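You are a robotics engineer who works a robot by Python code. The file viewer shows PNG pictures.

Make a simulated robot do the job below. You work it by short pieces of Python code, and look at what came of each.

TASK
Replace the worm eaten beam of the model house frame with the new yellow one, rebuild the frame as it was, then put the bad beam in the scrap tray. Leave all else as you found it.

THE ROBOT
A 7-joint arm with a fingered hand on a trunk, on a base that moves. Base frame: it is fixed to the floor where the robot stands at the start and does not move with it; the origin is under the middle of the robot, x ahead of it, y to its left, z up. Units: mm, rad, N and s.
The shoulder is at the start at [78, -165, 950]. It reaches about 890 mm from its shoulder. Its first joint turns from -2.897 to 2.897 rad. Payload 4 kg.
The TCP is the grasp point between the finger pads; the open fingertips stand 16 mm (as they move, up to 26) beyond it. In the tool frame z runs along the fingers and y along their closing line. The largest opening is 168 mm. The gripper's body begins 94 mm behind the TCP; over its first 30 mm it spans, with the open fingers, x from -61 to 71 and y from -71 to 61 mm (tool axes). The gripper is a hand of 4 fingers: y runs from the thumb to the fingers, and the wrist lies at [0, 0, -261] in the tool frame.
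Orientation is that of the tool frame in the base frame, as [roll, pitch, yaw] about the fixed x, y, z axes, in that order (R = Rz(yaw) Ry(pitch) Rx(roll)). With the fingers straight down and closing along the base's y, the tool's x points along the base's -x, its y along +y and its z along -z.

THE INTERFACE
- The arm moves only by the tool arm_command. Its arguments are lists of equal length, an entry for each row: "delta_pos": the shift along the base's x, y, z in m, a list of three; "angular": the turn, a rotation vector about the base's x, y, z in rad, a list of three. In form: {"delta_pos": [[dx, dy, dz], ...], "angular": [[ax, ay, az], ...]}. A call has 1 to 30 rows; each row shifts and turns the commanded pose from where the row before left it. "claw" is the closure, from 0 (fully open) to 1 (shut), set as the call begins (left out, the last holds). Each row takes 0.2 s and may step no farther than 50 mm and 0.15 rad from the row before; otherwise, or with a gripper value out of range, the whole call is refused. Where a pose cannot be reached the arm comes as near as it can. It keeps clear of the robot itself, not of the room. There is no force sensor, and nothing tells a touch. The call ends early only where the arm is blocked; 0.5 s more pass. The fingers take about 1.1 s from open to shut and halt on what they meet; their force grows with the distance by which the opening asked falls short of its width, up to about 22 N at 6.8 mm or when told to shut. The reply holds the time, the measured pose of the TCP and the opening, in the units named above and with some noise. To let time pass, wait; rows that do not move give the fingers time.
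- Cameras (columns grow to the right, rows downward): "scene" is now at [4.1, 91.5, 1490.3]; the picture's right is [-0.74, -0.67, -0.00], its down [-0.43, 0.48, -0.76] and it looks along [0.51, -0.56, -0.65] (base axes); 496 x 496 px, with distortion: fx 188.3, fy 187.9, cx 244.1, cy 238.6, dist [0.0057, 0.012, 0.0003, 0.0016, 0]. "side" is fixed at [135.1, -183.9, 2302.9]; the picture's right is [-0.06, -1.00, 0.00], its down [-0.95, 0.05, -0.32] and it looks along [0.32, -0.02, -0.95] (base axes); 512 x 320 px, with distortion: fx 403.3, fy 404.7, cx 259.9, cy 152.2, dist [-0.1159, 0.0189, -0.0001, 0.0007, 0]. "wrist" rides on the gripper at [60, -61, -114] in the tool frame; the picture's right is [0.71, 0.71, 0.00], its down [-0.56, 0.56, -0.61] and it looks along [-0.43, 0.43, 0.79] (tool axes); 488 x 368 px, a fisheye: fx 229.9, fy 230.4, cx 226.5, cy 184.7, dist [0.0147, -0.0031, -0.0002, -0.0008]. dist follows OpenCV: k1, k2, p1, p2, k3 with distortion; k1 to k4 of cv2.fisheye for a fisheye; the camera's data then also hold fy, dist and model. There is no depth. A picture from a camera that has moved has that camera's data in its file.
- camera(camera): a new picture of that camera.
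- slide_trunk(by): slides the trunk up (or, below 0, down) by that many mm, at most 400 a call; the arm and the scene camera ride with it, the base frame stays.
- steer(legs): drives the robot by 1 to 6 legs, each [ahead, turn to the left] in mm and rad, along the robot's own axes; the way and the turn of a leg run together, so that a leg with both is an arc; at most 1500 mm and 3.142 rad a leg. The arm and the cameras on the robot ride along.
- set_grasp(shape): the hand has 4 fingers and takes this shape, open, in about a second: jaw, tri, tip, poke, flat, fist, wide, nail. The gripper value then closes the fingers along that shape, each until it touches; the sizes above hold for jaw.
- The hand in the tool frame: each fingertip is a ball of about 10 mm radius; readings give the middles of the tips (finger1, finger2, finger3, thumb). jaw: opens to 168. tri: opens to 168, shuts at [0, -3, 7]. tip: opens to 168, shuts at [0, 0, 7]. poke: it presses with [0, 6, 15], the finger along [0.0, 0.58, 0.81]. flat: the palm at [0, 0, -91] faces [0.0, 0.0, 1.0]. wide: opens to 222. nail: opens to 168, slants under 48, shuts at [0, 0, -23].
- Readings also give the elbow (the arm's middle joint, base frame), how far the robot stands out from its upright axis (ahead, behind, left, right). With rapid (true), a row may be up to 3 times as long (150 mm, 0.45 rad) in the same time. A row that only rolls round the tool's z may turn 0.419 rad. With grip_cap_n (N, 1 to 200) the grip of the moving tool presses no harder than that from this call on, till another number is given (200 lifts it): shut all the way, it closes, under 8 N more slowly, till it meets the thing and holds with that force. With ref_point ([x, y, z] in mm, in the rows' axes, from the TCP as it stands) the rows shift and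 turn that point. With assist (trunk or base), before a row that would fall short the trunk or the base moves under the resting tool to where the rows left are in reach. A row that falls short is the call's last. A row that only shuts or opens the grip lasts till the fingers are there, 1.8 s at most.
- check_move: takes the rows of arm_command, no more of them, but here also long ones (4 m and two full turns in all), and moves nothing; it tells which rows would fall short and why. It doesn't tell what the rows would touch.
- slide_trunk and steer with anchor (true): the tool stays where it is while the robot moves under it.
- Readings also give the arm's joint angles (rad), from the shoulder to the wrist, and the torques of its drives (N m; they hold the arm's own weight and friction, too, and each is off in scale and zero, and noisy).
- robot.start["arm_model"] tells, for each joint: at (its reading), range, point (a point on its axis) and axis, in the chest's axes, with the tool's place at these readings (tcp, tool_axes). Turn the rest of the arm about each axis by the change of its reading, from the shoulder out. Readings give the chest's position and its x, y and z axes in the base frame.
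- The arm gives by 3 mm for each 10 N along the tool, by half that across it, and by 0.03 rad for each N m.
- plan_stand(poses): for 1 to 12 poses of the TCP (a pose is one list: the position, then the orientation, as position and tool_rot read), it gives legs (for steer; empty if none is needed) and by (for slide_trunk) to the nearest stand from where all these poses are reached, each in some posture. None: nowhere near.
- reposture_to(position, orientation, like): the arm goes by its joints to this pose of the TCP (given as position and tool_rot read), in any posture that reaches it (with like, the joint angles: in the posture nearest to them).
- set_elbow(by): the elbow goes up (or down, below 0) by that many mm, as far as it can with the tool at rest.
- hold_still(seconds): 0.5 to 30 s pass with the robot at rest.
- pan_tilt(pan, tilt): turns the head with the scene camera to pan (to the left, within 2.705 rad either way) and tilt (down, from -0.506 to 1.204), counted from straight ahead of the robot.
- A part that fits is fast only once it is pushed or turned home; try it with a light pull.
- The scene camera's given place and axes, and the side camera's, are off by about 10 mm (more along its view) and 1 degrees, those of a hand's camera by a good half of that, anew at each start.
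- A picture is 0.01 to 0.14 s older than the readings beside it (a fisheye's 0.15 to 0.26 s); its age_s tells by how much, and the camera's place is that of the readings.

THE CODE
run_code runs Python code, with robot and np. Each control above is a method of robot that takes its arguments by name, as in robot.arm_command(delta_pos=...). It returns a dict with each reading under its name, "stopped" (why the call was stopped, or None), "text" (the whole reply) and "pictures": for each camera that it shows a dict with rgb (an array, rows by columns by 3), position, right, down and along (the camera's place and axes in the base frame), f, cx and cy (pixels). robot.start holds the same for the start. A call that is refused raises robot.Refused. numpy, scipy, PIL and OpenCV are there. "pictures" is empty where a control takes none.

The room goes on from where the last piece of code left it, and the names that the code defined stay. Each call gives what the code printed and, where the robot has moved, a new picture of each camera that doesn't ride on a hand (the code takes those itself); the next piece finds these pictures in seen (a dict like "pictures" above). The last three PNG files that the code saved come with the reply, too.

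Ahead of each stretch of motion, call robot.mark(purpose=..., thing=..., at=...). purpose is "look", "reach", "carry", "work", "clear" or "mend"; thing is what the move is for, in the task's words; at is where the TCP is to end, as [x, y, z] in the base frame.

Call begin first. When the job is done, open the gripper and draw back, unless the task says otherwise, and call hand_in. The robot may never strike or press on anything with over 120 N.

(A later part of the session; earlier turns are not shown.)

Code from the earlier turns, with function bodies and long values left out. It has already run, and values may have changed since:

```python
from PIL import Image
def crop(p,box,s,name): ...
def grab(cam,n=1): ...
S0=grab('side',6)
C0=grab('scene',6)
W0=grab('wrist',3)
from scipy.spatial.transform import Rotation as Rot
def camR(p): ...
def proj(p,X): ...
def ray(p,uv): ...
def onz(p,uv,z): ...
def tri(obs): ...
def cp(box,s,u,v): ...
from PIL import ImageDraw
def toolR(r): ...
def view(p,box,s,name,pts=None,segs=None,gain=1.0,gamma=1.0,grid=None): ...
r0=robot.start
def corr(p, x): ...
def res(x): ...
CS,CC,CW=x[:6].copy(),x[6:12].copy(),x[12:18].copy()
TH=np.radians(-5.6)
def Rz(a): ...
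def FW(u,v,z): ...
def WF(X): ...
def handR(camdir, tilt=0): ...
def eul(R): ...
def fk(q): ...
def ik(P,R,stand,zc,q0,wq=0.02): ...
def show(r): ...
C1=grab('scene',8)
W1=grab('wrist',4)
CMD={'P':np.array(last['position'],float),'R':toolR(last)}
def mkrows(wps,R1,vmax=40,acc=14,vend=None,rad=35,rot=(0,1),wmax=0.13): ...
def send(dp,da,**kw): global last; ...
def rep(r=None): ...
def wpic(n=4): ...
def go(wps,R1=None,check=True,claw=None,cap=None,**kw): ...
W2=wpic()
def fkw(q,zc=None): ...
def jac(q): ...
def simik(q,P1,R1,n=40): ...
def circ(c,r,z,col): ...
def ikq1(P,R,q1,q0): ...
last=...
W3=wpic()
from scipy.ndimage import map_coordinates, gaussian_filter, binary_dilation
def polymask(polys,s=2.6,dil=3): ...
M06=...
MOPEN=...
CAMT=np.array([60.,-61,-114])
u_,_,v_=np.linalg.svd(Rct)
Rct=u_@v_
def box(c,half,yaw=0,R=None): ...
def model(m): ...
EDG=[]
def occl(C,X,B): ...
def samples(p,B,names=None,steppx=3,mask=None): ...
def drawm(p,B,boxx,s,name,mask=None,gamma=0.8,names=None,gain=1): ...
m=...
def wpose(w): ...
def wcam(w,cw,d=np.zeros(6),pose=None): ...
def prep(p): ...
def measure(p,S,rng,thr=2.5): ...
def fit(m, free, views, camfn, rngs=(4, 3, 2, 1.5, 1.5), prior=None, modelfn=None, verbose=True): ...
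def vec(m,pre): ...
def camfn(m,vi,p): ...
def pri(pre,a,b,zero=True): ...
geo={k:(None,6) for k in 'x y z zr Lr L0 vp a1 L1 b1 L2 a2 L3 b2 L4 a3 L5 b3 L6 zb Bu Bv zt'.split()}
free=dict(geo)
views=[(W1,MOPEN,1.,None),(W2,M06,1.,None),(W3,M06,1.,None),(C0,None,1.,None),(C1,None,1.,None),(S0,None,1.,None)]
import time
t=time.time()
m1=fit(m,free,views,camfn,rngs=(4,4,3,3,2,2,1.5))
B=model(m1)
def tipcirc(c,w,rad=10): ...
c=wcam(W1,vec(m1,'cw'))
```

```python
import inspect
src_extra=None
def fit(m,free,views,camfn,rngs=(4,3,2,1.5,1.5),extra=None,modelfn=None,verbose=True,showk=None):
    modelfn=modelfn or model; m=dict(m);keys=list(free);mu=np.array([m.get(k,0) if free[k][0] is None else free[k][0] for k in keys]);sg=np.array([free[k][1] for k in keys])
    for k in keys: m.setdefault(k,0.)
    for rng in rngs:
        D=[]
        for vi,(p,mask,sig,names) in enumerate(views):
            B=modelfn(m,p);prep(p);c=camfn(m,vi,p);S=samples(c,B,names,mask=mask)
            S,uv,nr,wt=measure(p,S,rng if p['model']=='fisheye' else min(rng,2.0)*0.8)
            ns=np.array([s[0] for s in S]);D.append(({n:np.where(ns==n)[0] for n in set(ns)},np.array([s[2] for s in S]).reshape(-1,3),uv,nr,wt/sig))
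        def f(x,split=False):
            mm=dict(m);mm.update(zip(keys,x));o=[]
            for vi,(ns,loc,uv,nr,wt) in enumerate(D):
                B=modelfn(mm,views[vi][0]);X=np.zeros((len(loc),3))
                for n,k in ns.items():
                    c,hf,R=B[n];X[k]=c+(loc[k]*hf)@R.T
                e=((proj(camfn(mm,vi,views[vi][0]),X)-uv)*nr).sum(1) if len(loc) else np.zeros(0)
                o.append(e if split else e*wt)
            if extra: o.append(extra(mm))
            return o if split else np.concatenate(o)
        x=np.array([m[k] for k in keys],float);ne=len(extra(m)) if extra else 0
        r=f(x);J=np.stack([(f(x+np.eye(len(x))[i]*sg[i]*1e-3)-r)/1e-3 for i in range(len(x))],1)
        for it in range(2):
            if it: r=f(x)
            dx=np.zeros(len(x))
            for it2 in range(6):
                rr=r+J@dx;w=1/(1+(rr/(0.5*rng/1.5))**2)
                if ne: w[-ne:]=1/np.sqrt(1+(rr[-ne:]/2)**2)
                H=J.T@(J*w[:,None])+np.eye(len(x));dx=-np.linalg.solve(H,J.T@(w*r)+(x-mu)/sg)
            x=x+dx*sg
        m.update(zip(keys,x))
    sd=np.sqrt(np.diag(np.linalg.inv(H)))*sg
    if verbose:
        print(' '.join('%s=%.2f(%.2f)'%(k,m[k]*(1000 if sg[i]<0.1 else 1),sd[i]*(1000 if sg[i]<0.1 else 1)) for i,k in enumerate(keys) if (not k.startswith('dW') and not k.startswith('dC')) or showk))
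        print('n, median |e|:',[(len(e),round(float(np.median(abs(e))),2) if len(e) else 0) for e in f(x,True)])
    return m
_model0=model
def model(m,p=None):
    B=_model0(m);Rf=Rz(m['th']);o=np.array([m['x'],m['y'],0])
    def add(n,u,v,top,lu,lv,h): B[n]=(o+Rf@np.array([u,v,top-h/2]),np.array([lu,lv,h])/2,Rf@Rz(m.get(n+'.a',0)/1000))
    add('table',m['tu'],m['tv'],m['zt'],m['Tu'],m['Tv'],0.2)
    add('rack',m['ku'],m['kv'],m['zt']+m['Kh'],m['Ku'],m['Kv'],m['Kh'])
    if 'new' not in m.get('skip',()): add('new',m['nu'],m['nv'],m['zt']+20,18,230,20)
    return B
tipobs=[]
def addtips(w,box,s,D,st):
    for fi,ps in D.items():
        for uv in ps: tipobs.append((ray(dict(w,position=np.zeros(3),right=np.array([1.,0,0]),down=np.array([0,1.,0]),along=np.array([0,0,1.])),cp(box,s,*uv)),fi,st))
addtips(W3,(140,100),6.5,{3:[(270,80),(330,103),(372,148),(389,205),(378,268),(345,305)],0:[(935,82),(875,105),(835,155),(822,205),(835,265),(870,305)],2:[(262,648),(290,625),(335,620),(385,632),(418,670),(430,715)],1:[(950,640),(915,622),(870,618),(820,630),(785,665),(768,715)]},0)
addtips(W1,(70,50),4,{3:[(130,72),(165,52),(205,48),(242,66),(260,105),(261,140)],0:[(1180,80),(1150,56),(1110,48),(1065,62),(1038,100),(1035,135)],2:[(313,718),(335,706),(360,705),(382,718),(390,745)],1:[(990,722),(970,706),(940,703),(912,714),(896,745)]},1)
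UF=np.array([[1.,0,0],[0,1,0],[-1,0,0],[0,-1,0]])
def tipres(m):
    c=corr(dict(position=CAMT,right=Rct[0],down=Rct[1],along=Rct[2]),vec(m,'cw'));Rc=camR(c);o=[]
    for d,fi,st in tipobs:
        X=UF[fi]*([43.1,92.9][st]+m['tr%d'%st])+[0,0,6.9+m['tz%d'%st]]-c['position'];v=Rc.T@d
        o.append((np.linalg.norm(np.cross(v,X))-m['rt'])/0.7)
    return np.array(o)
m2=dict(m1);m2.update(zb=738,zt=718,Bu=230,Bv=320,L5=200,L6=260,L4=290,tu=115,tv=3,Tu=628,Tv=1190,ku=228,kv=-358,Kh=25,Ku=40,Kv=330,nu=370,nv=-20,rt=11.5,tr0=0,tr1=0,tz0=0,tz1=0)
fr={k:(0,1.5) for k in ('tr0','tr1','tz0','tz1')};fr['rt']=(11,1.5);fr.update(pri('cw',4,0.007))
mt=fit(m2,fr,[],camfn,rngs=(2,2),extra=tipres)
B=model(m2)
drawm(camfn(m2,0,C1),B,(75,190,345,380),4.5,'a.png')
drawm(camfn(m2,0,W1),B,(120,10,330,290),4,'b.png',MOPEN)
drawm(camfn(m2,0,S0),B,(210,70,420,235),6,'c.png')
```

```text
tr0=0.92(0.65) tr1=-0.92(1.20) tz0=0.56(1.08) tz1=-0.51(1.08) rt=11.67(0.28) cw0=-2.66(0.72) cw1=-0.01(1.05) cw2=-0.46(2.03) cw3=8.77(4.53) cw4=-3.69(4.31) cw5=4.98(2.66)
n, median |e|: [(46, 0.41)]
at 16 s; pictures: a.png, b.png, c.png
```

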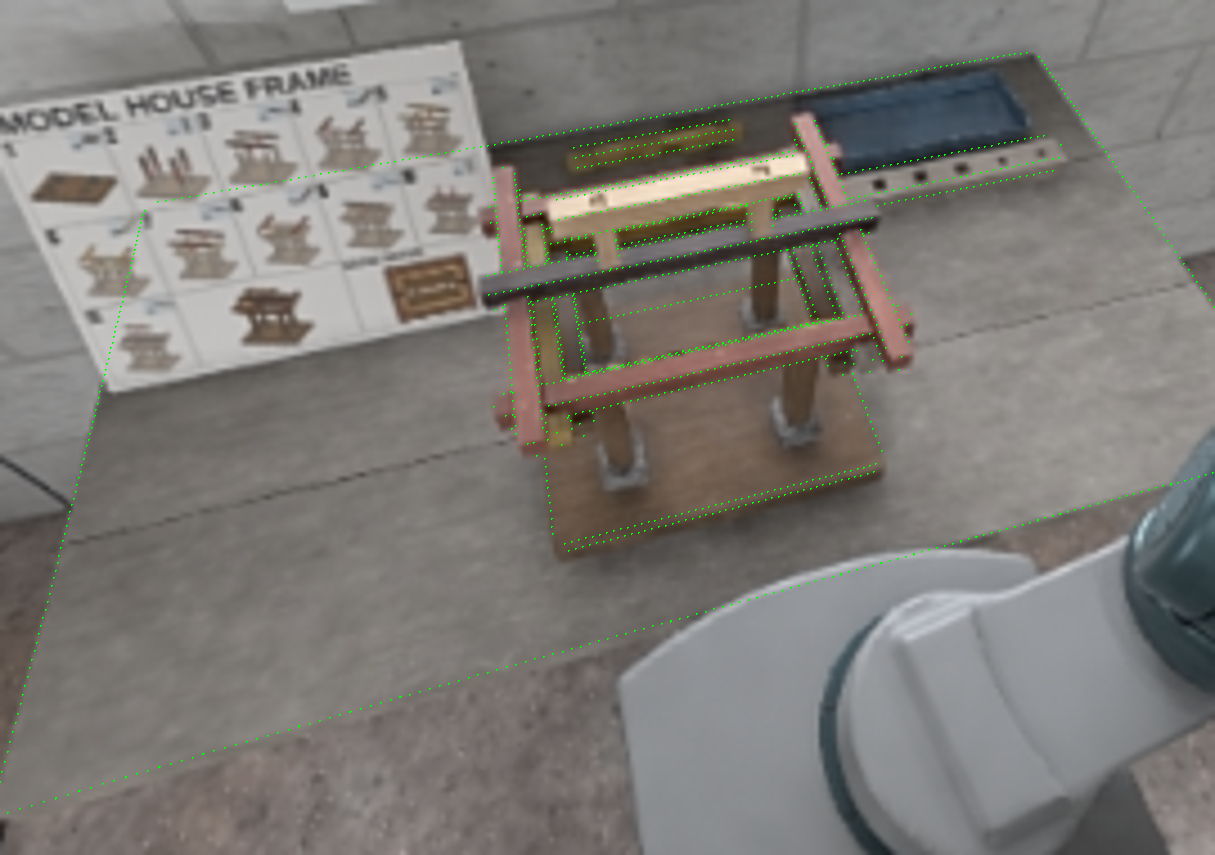

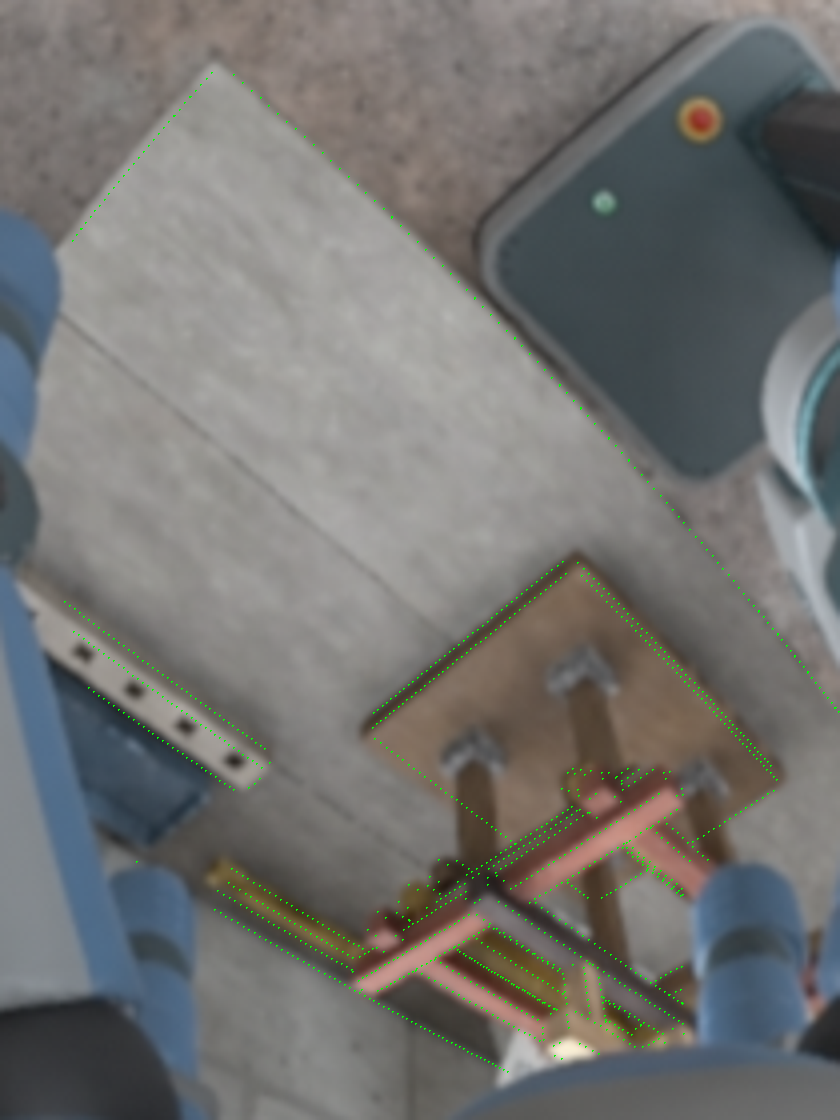

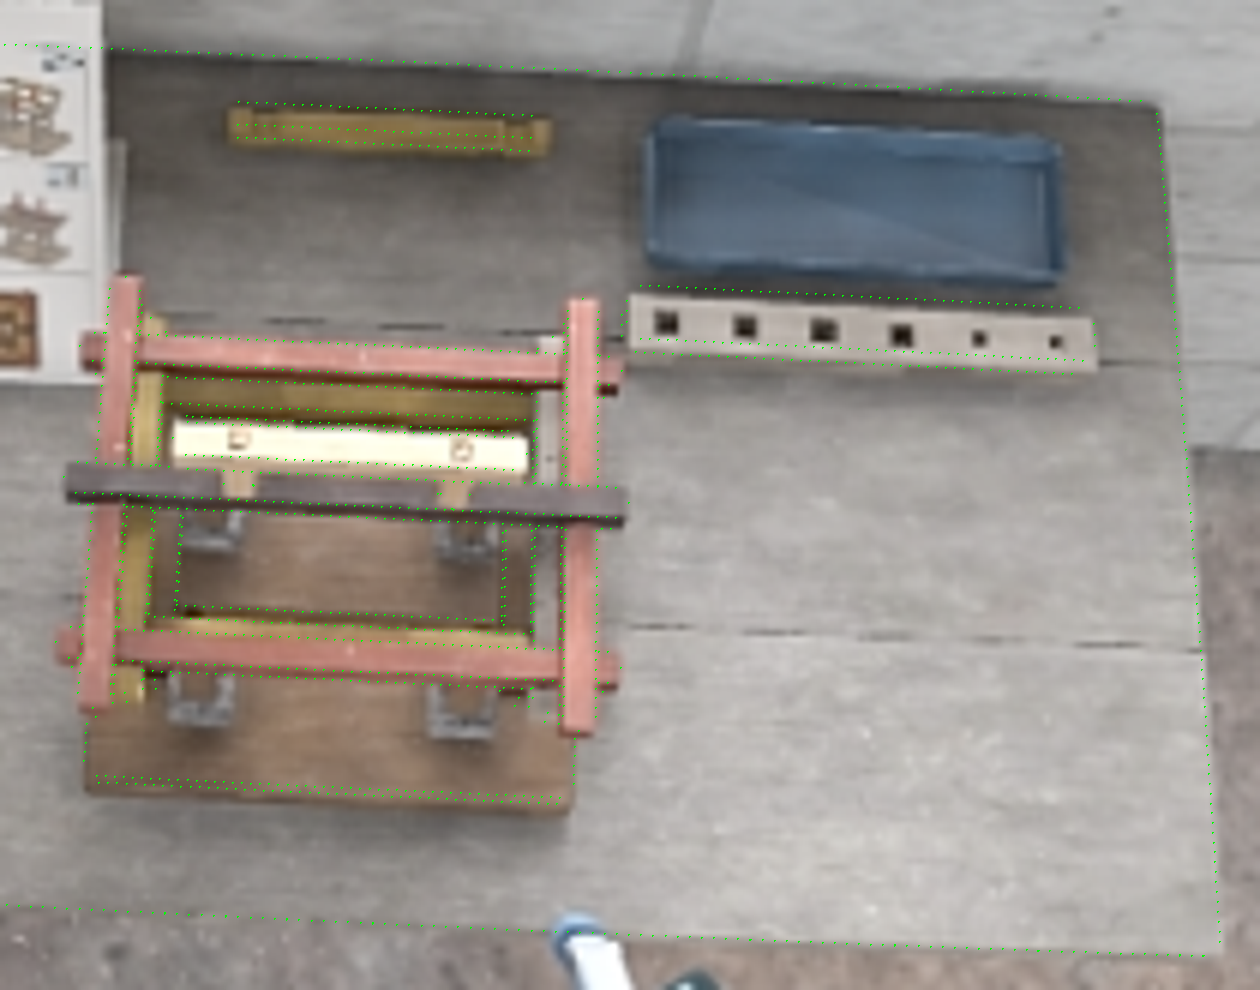

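```python
m2.update(w=18,h=20,s=12,a1=135,a2=120,a3=105,b1=90,b2=75,b3=60,L0=320,L1=260,L2=320,L3=230,L4=290,L5=200,L6=260,Lr=190,vp=60,wr=18,hr=22,wp=16,Bu=240,zb=734,zt=714,ku=222,kv=-360,nu=368)
geo={k:(None,6) for k in 'x y z zr zb Bu Bv zt tu tv Tu Tv ku kv Kh Ku Kv nu nv'.split()};geo['th']=(None,0.02);geo['new.a']=(0,20);geo['table.a']=(0,5);geo['rack.a']=(0,10)
free=dict(geo);free.update(fr);free.update(pri('cs',10,0.017));free.update(pri('cc',10,0.017))
W0['id']='W0'
for i in ('W0','W1','W2','W3','C0','C1'): free.update(pri('d%s_'%i,0.5,0.0008))
mC=np.zeros((496,496),bool);mC[:,262:]=True
mC1=np.zeros((496,496),bool);mC1[305:,205:]=True;mC1[:,335:]=True;mC1[190:275,60:183]=True
mS=np.zeros((320,512),bool);mS[215:,295:325]=True;mS[60:135,110:228]=True
views=[(W0,MOPEN,1.,None),(W1,MOPEN,1.,None),(W2,M06,1.,None),(W3,M06,1.,None),(C0,mC,1.,None),(C1,mC1,1.,None),(S0,mS,1.,None)]
m3=fit(m2,free,views,camfn,rngs=(4,3,3,2,2,1.5),extra=tipres,showk=True)
B=model(m3)
drawm(camfn(m3,0,C1),B,(175,195,325,320),8,'a.png')
drawm(camfn(m3,0,W1),B,(120,10,330,290),4,'b.png',MOPEN)
drawm(camfn(m3,0,S0),B,(210,70,420,235),6,'c.png')
```

```text
x=584.20(0.70) y=-246.42(0.39) z=996.07(1.27) zr=1068.29(1.27) zb=742.31(1.47) Bu=246.45(0.59) Bv=321.84(0.65) zt=714.30(1.40) tu=116.02(0.55) tv=0.17(0.62) Tu=629.30(0.89) Tv=1198.22(1.34) ku=219.97(1.03) kv=-359.99(1.45) Kh=31.71(1.24) Ku=41.33(0.65) Kv=328.58(2.66) nu=368.19(0.90) nv=-20.00(6.00) th=-104.88(1.48) new.a=14.65(8.84) table.a=1.33(0.79) rack.a=-1.08(3.62) tr0=1.18(0.45) tr1=-0.12(0.75) tz0=0.56(1.02) tz1=-0.36(1.03) rt=11.69(0.24) cw0=-3.13(0.23) cw1=0.71(0.67) cw2=-1.69(1.25) cw3=12.61(0.82) cw4=-1.35(0.98) cw5=3.28(1.17) cs0=-1.50(2.68) cs1=1.35(2.21) cs2=12.48(2.03) cs3=7.15(1.50) cs4=9.79(1.84) cs5=-3.01(1.57) cc0=-0.26(1.45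) cc1=-0.99(1.31) cc2=0.11(1.46) cc3=-0.21(1.42) cc4=29.22(1.72) cc5=3.07(1.54) dW0_0=0.30(0.40) dW0_1=0.42(0.44) dW0_2=0.15(0.40) dW0_3=0.83(0.67) dW0_4=0.01(0.68) dW0_5=0.55(0.64) dW1_0=0.68(0.42) dW1_1=0.01(0.43) dW1_2=0.16(0.41) dW1_3=0.16(0.69) dW1_4=-0.67(0.66) dW1_5=-0.52(0.67) dW2_0=-1.36(0.34) dW2_1=-0.35(0.35) dW2_2=0.12(0.34) dW2_3=-1.10(0.63) dW2_4=3.02(0.64) dW2_5=0.06(0.61) dW3_0=0.17(0.36) dW3_1=-0.17(0.36) dW3_2=-0.43(0.34) dW3_3=0.85(0.63) dW3_4=-1.68(0.63) dW3_5=0.27(0.62) dC0_0=-0.18(0.46) dC0_1=0.34(0.46) dC0_2=-0.13(0.47) dC0_3=-0.84(0.68) dC0_4=-0.50(0.68) dC0_5=0.02(0.73) dC1_0=0.18(0.46) dC1_1=-0.35(0.46) dC1_2=0.13(0.47) dC1_3=0.84(0.68) dC1_4=0.57(0.68) dC1_5=-0.01(0.73)
n, median |e|: [(573, 0.19), (624, 0.27), (1195, 0.27), (1280, 0.21), (617, 0.15), (721, 0.17), (953, 0.22), (46, 0.37)]
at 16 s; pictures: a.png, b.png, c.png
```

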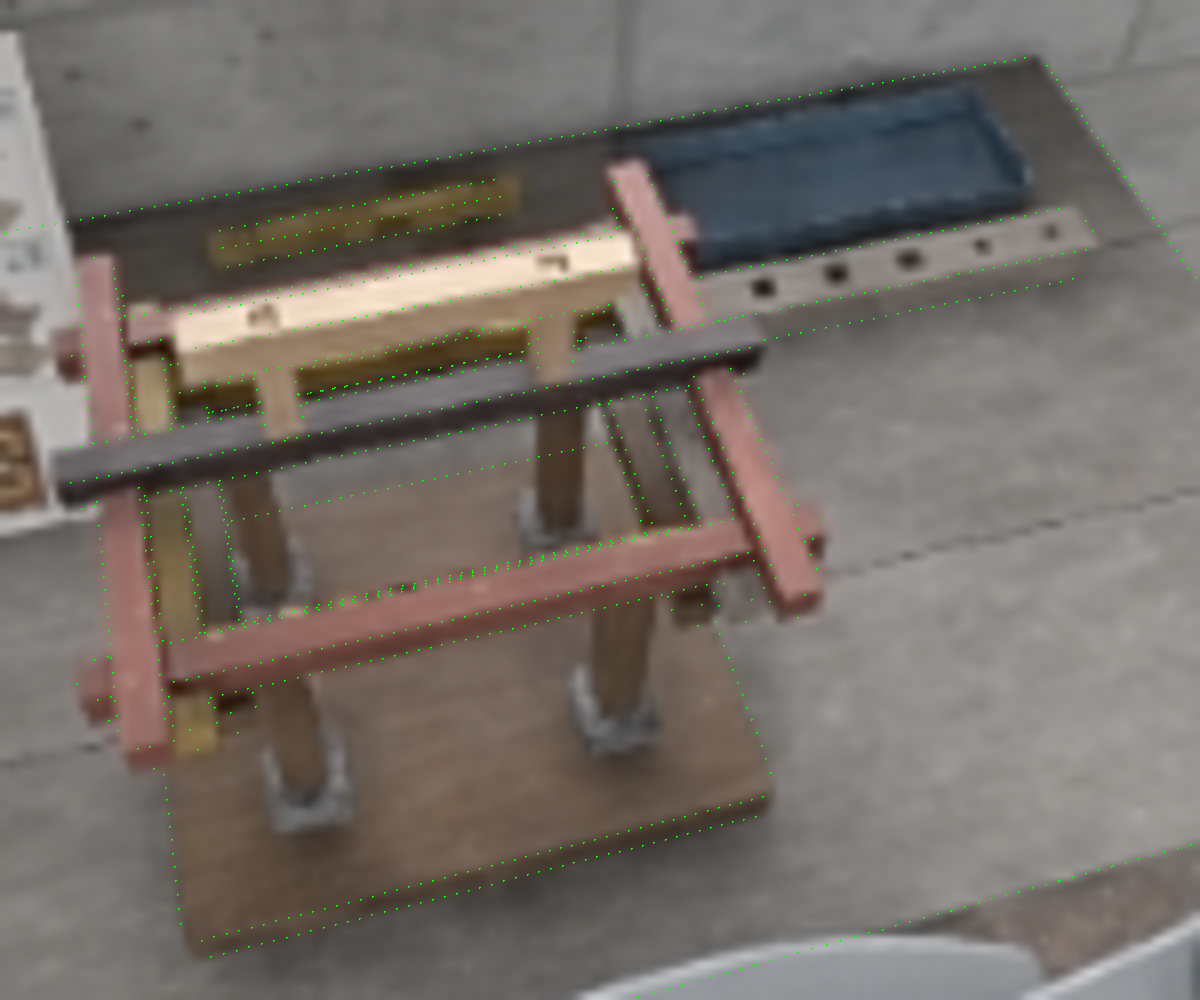

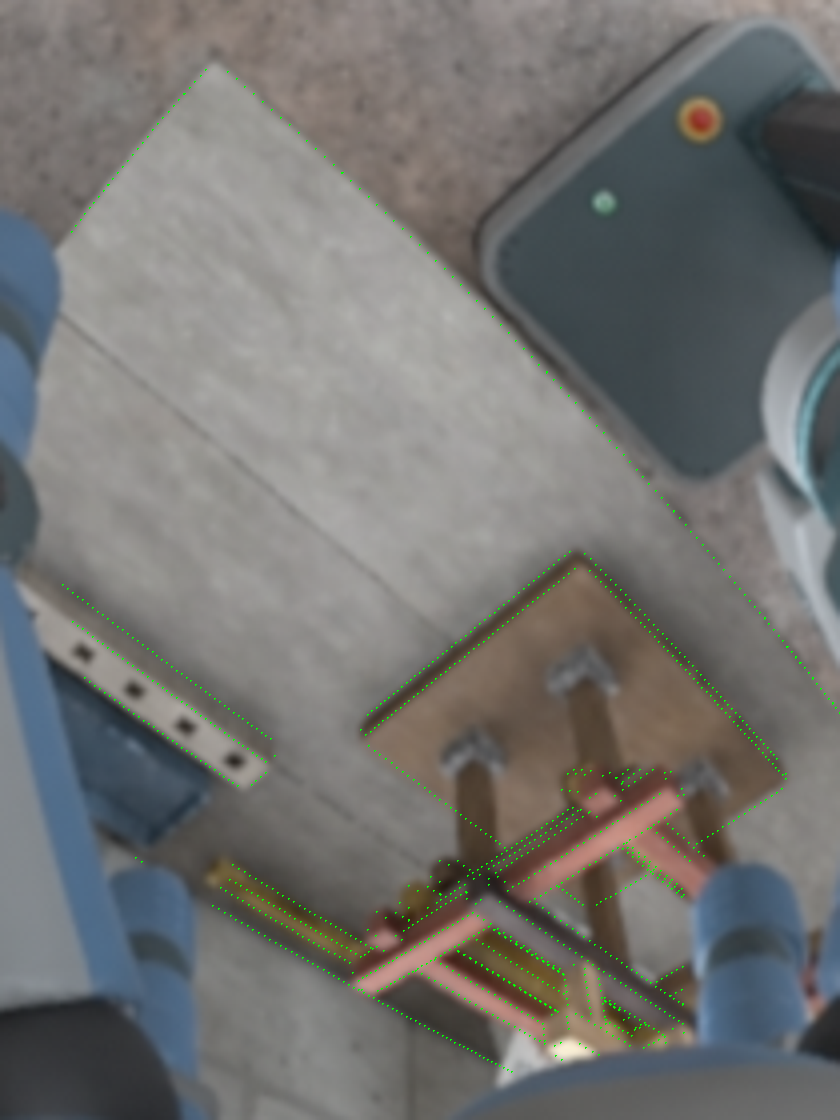

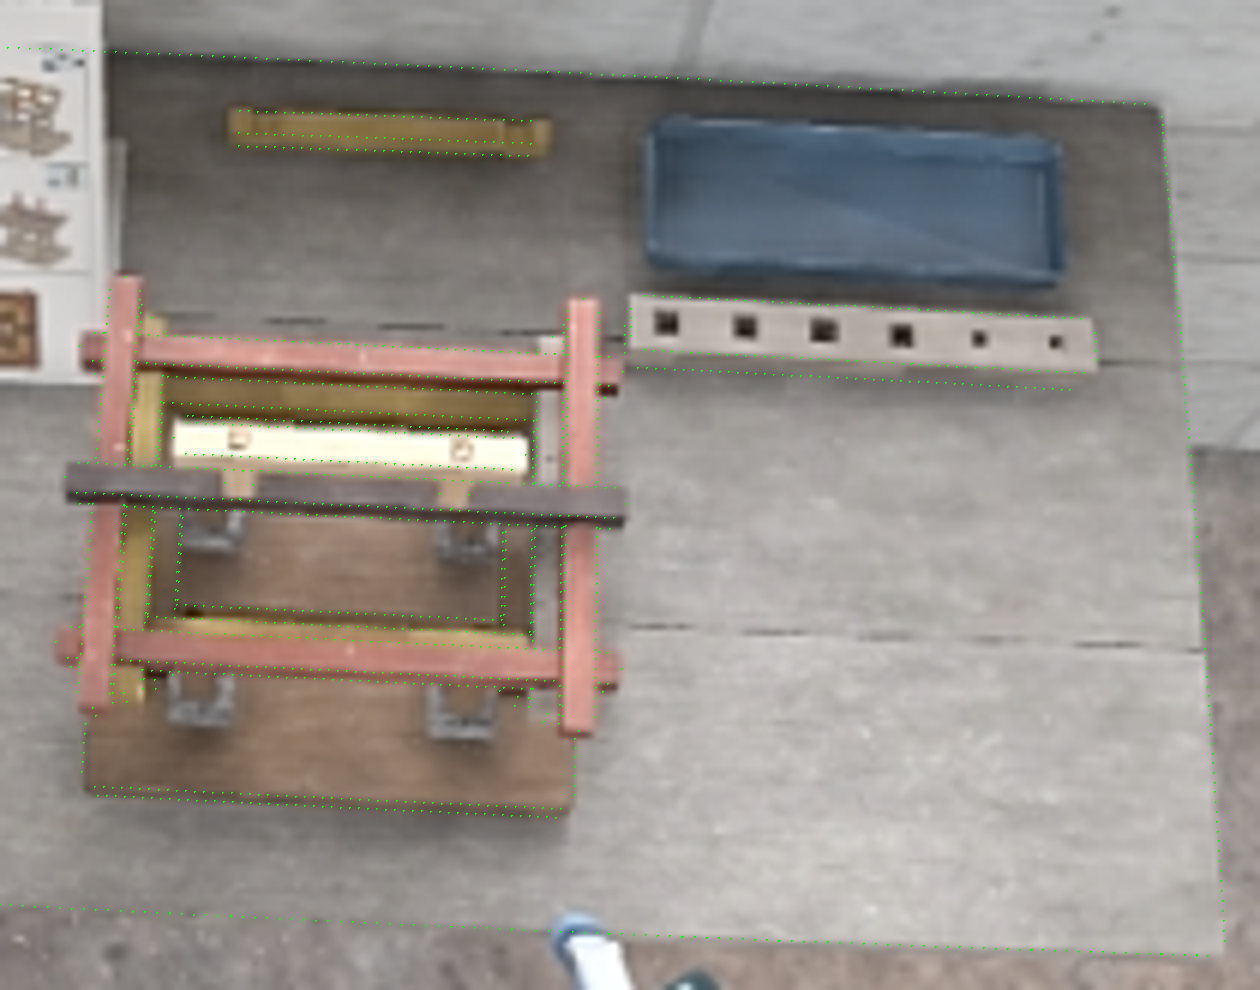

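```python
TH=-0.1045;F0=np.array([584.2,-246.4,0])
print(WF(CMD['P']))
robot.mark(purpose="reach",thing="roof part (dark beam with posts and ridge)",at=[float(a) for a in FW(0,0,996.5)])
go([FW(0,0,1100),FW(0,0,996.5)],handR(180),vmax=25,acc=10,vend=6,rot=(0,0.3))
W4=wpic();W4['id']='W4'
def wpose(w):
    R1=w['tool'][1];R2=camR(w).T@Rct
    if 'cmd' in w and w.get('usecmd',True):
        R=Rot.from_matrix([R1,R2,w['cmd'][1]]).mean(weights=[1,1,2]).as_matrix()
        P=(w['tool'][0]+w['position']-R@CAMT+w['cmd'][0])/3
    else:
        R=Rot.from_matrix([R1,R2]).mean().as_matrix();P=0.5*(w['tool'][0]+w['position']-R@CAMT)
    return P,R
_wp=wpose
def wpose(w):
    if 'wp' not in w: w['wp']=_wp(w)
    return w['wp']
W2['usecmd']=False
drawm(camfn(m3,0,W4),model(m3),(0,0,488,368),2.6,'a.png',M06)
C4=grab('scene',4); view(C4,(170,170,300,320),7,'b.png',gamma=0.8)
```

```text
[ -14.53    2.88 1130.  ]
t 18.6 meas(F) [  0.44  -0.36 996.  ] cmd(F) [  0.    0.  996.5] rot err mrad(F) [ 0.29  1.13 -0.69] open 66.9 stop None
  q [0.785, -1.468, 0.021, 1.997, 0.0, 1.124, -0.089] trunk [-571.0, 19.0] tips [[43.0, 0.1, 7.0], [-0.1, 43.2, 6.7], [-42.8, -0.4, 7.1], [-0.6, -43.2, 7.5]]
at 19 s; pictures: scene, side, a.png, b.png
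```

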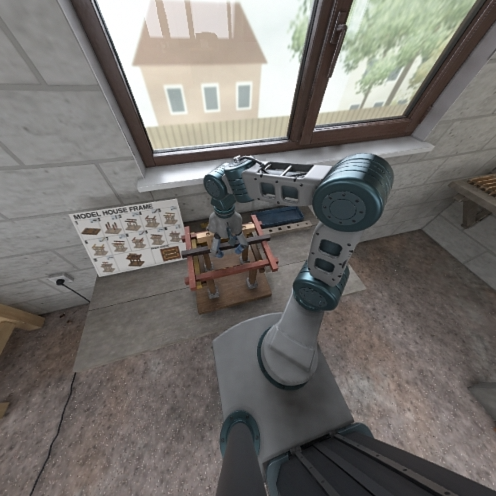

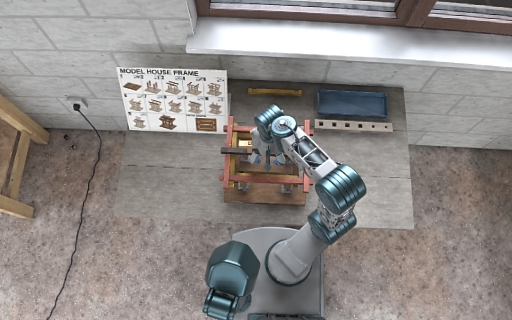

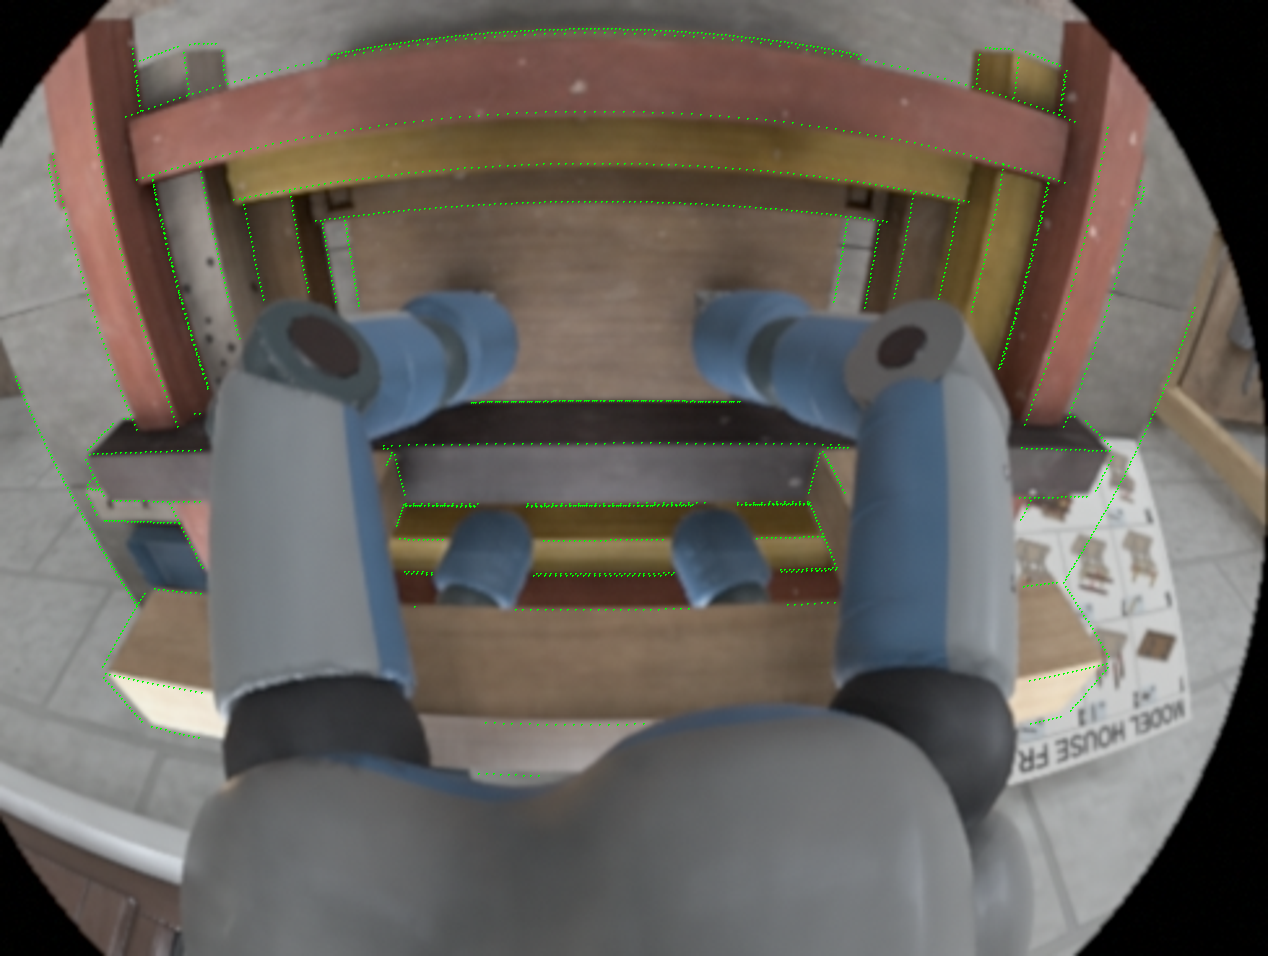

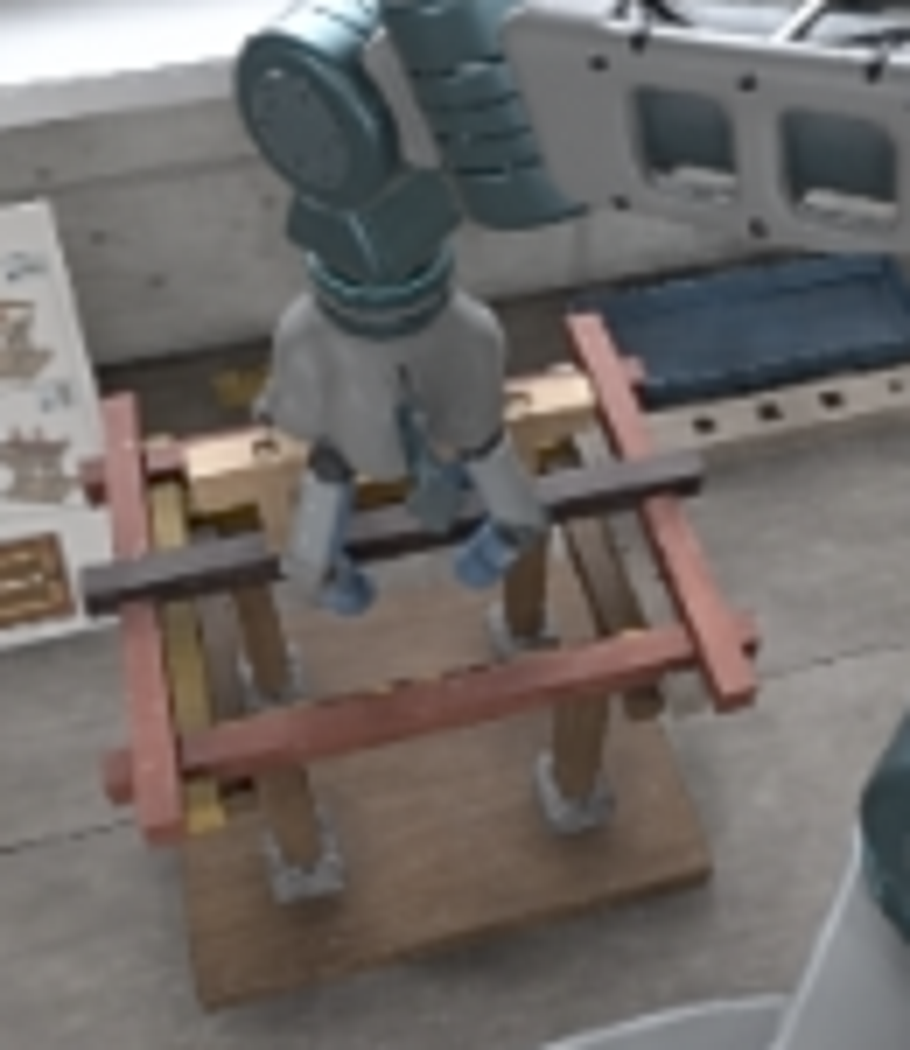

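```python
free.update(pri('dW4_',0.5,0.001))
for k in ('zr','hr','wr','wp'): free[k]=(None,2)
views.append((W4,M06,1.,None))
m4=fit(m3,free,views,camfn,rngs=(2.5,2,1.5),extra=tipres,showk=True)
def truepose(m,w):
    P,R=wpose(w);d=vec(m,'d%s_'%w['id']);return P+d[:3],Rot.from_rotvec(d[3:]).as_matrix()@R
HB=handR(180).T@Rz(TH)   # beam axes (u,v,z of a long beam) in the tool frame
def rel(m,w,n,B=None):
    P,R=truepose(m,w);c,hf,Rb=(B or model(m))[n];Rh=R@HB
    return Rh.T@(c-P),Rot.from_matrix(Rh.T@Rb).as_rotvec()*1000
print(rel(m4,W4,'dark'))
```

```text
x=584.38(0.66) y=-246.53(0.32) z=996.37(1.07) zr=1068.76(1.07) zb=742.87(1.21) Bu=246.88(0.39) Bv=321.18(0.60) zt=714.32(1.21) tu=116.55(0.49) tv=-0.20(0.54) Tu=630.26(0.83) Tv=1199.49(1.28) ku=218.93(0.98) kv=-360.04(1.40) Kh=33.36(1.19) Ku=41.42(0.62) Kv=327.53(2.59) nu=369.09(0.82) nv=-19.99(6.00) th=-104.19(1.37) new.a=13.07(8.84) table.a=0.16(0.73) rack.a=-2.97(3.36) tr0=1.48(0.44) tr1=0.45(0.71) tz0=0.41(0.97) tz1=-0.58(0.98) rt=11.78(0.24) cw0=-3.01(0.21) cw1=0.69(0.61) cw2=-2.81(1.09) cw3=11.59(0.63) cw4=-2.16(0.89) cw5=3.84(1.10) cs0=-2.36(2.60) cs1=2.29(2.08) cs2=11.13(1.90) cs3=8.03(1.38) cs4=10.45(1.77) cs5=-2.58(1.51) cc0=-0.21(1.42) cc1=-0.87(1.25) cc2=-0.44(1.35) cc3=0.41(1.35) cc4=29.29(1.67) cc5=3.51(1.49) dW0_0=0.16(0.40) dW0_1=0.34(0.44) dW0_2=-0.12(0.39) dW0_3=0.43(0.66) dW0_4=0.17(0.66) dW0_5=0.89(0.63) dW1_0=0.53(0.42) dW1_1=-0.08(0.42) dW1_2=-0.00(0.40) dW1_3=-0.16(0.68) dW1_4=-0.38(0.65) dW1_5=-0.22(0.67) dW2_0=-0.95(0.31) dW2_1=-0.46(0.30) dW2_2=-0.19(0.31) dW2_3=-1.33(0.60) dW2_4=3.17(0.62) dW2_5=0.37(0.59) dW3_0=0.65(0.30) dW3_1=-0.04(0.30) dW3_2=-0.64(0.29) dW3_3=0.92(0.61) dW3_4=-1.19(0.60) dW3_5=-0.08(0.59) dC0_0=-0.20(0.46) dC0_1=0.37(0.46) dC0_2=-0.15(0.47) dC0_3=-0.92(0.68) dC0_4=-0.54(0.68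) dC0_5=0.05(0.73) dC1_0=0.20(0.46) dC1_1=-0.37(0.46) dC1_2=0.15(0.47) dC1_3=0.92(0.68) dC1_4=0.60(0.68) dC1_5=-0.04(0.73) dW4_0=-0.61(0.30) dW4_1=0.16(0.30) dW4_2=1.03(0.28) dW4_3=0.51(0.63) dW4_4=-2.35(0.67) dW4_5=-1.12(0.65) hr=21.99(0.13) wr=18.49(0.16) wp=15.51(0.28)
n, median |e|: [(575, 0.2), (625, 0.27), (1201, 0.28), (1232, 0.17), (618, 0.15), (722, 0.16), (948, 0.22), (1465, 0.23), (46, 0.35)]
(array([  0.63,   0.32, -10.73]), array([-0.55,  1.39,  2.42]))
at 19 s; pictures: none, as the robot has not moved
```

```python
def grip(claw,cap=None,n=1):
    k={'claw':claw}
    if cap: k['grip_cap_n']=cap
    r=send(np.zeros((n,3)),np.zeros((n,3)),**k);rep(r);return r
grip(1.0,10)
W5=wpic();W5['id']='W5'
drawm(camfn(m4,0,W5),model(m4),(0,0,488,368),2.6,'a.png',M06)
print(last['joint torques'])
```

```text
t 20.6 meas(F) [  0.32  -0.17 996.4 ] cmd(F) [  0.    0.  996.5] rot err mrad(F) [ 1.83 -0.42 -0.7 ] open 32.8 stop None
  q [0.785, -1.47, 0.019, 1.997, 0.0, 1.124, -0.089] trunk [-571.0, 19.0] tips [[29.2, 0.2, 7.4], [-0.1, 21.9, 6.9], [-22.1, 0.0, 7.9], [-0.4, -29.2, 6.2]]
[-0.28, 0.0, -8.41, -6.25, 0.01, 0.12, -0.05]
at 21 s; pictures: scene, side, a.png
```

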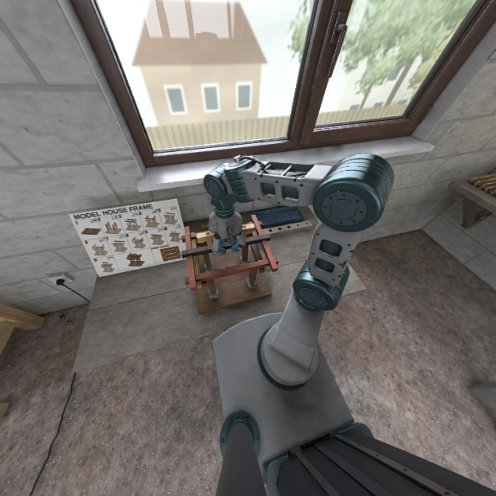

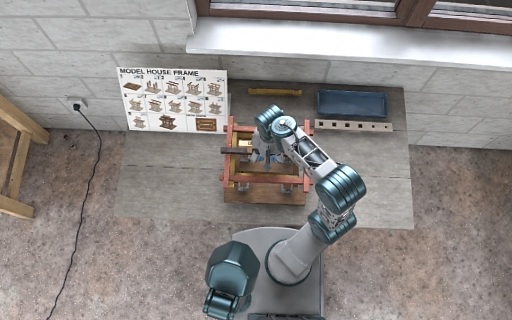

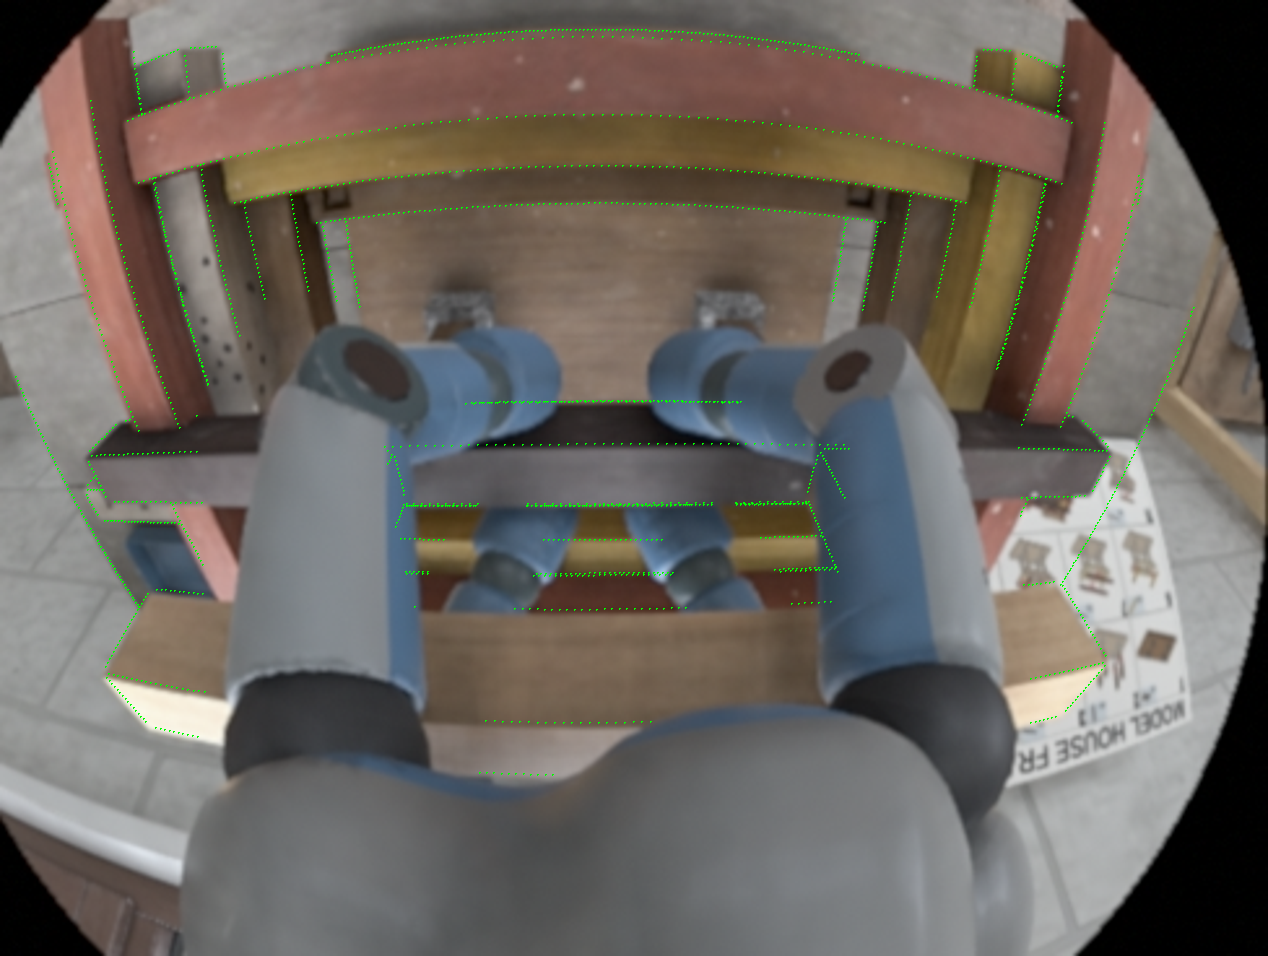

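```python
MCL=polymask([[(225,690),(245,520),(270,410),(300,360),(330,325),(375,328),(405,345),(455,342),(490,327),(540,335),(562,375),(545,420),(480,445),(412,465),(425,690),(432,760),(470,780),(520,788),(580,775),(640,735),(720,703),(830,705),(818,640),(815,460),(720,440),(660,415),(647,375),(670,335),(720,327),(760,345),(820,345),(860,323),(900,335),(955,420),(985,540),(1005,680),(1015,760),(1040,956),(180,956),(190,830),(225,770)],[(445,612),(480,510),(580,510),(540,612)],[(625,510),(725,510),(765,612),(690,612)]],dil=3)
robot.mark(purpose="carry",thing="roof part (dark beam with posts and ridge)",at=[float(a) for a in FW(140,-385,735)])
go([FW(0,0,1030)],vmax=10,acc=4,vend=8)
W6=wpic();W6['id']='W6'
view(W6,(0,0,488,368),2.6,'a.png',gamma=0.8)
```

```text
t 22.1 meas(F) [  -0.32   -0.74 1029.6 ] cmd(F) [   0.    0. 1030.] rot err mrad(F) [ 1.83 -0.42 -0.7 ] open 31.8 stop None
  q [0.763, -1.449, -0.03, 1.93, 0.0, 1.239, -0.087] trunk [-571.0, 19.0] tips [[26.5, -0.1, 6.0], [-0.2, 19.2, 6.0], [-18.7, -0.2, 6.1], [0.7, -27.0, 5.9]]
at 22 s; pictures: scene, side, a.png
```

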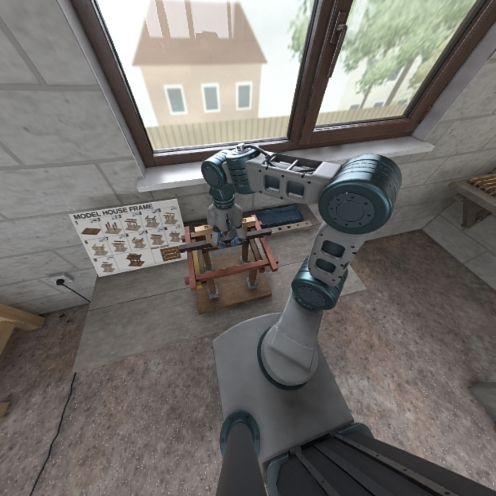

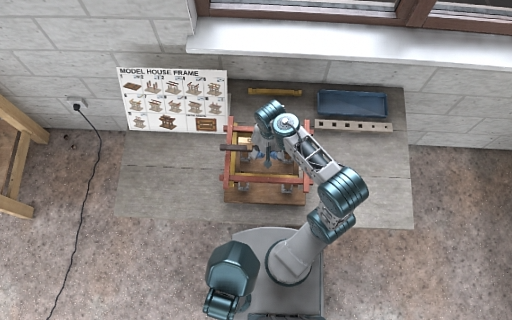

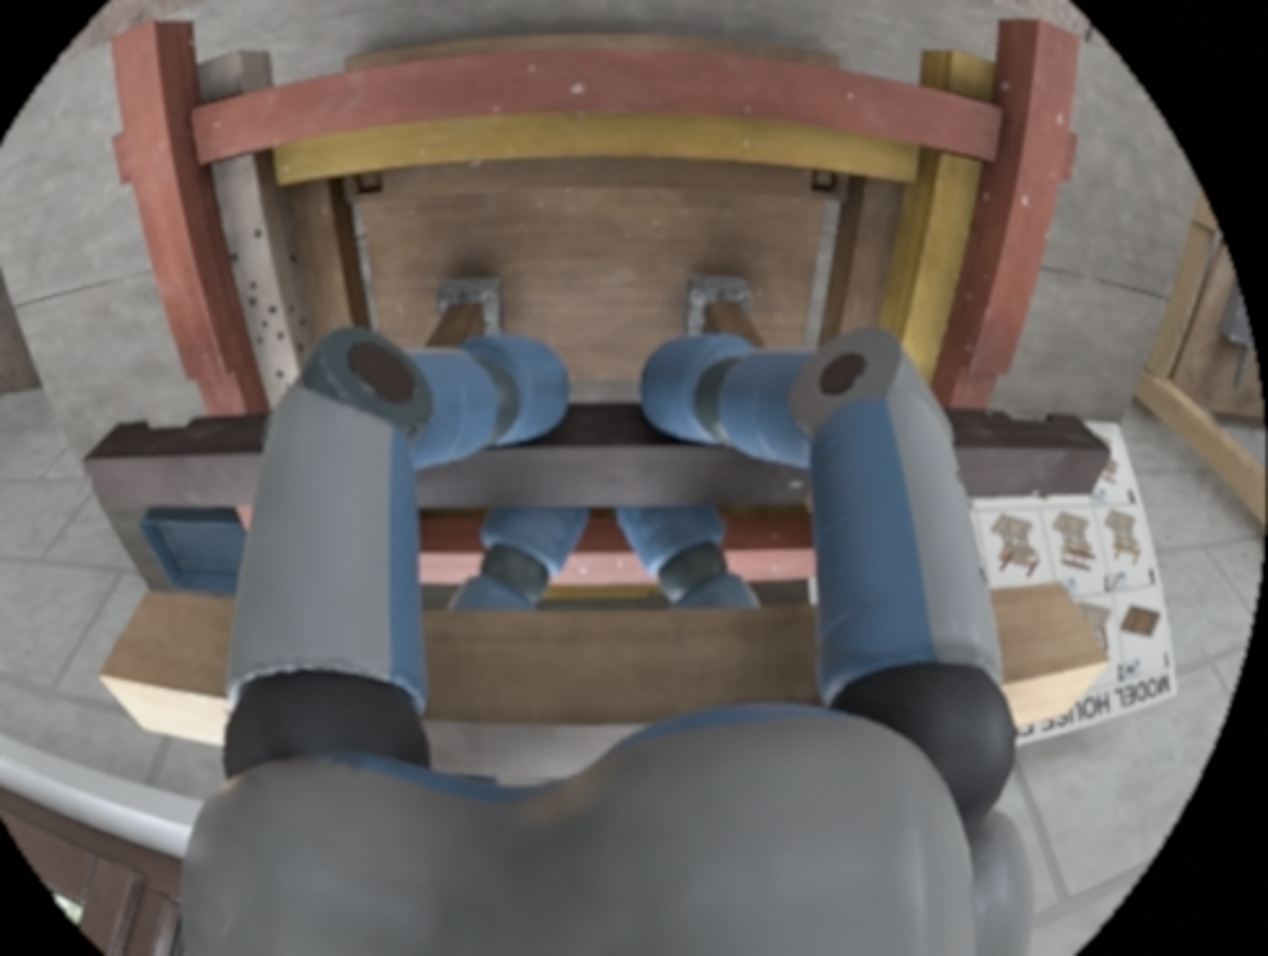

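```python
q=np.array(last['joint angles'])
for n,P,R in [('over',FW(110,-350,1030),handR(180)),('lay',FW(138,-395,740),handR(180)),('over',FW(100,-330,1030),handR(180)),('redR',FW(0,-135,985),handR(270)),('lay',FW(56,-395,740),handR(180)),('over',FW(56,-330,1030),handR(180)),('redL',FW(0,135,985),handR(270)),('over',FW(0,-330,1030),handR(180)),('far',FW(90,0,972),handR(180)),('near',FW(-90,0,972),handR(180))]:
    q,tr=simik(q,P,R,n=10);ps=fkw(q)[2];print(n,q,WF(ps[2])[:2])
go([FW(110,-350,1030),FW(138,-395,900),FW(138,-395,775)],vmax=36,acc=9,rad=70)
W7=wpic();W7['id']='W7'
drawm(camfn(m4,0,W7),{k:v for k,v in model(m4).items() if k not in('dark','ridge','postL','postR')},(0,0,488,368),2.6,'a.png',MCL)
```

```text
over [ 1.12 -0.82  0.36  1.45 -0.    1.34 -1.07] [-286.53 -234.56]
lay [ 1.12 -0.74  1.02  1.42 -0.    0.7  -1.15] [-286.8 -234.7]
over [ 1.12 -0.87  0.3   1.53 -0.    1.31 -1.03] [-287.16 -234.88]
redR [ 1.15 -1.47  0.02  2.06 -0.    1.07 -2.02] [-291.29 -236.86]
lay [ 1.26 -0.86  0.86  1.76 -0.    0.51 -1.18] [-309.18 -243.95]
over [ 1.18 -0.92  0.17  1.7  -0.    1.27 -1.04] [-296.71 -239.27]
redL [ 0.54 -1.47  0.25  1.76 -0.    1.13 -1.41] [-217.55 -169.45]
over [ 1.29 -1.02  0.03  1.88 -0.    1.24 -1.05] [-313.7  -245.37]
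far [ 0.69 -1.21  0.26  1.79 -0.    1.09 -0.25] [-231.84 -190.31]
near [ 0.78 -1.69 -0.17  2.3  -0.    1.01  0.14] [-241.84 -201.64]
t 26.9 meas(F) [ 139.84 -392.86  775.8 ] cmd(F) [ 138. -395.  775.] rot err mrad(F) [ 1.83 -0.42 -0.7 ] open 32.1 stop None
  q [1.138, -0.777, 0.927, 1.442, 0.0, 0.773, -1.134] trunk [-571.0, 19.0] tips [[26.5, -0.1, 6.0], [-0.2, 19.2, 6.0], [-18.7, -0.2, 6.1], [0.7, -27.0, 5.9]]
at 27 s; pictures: scene, side, a.png
```

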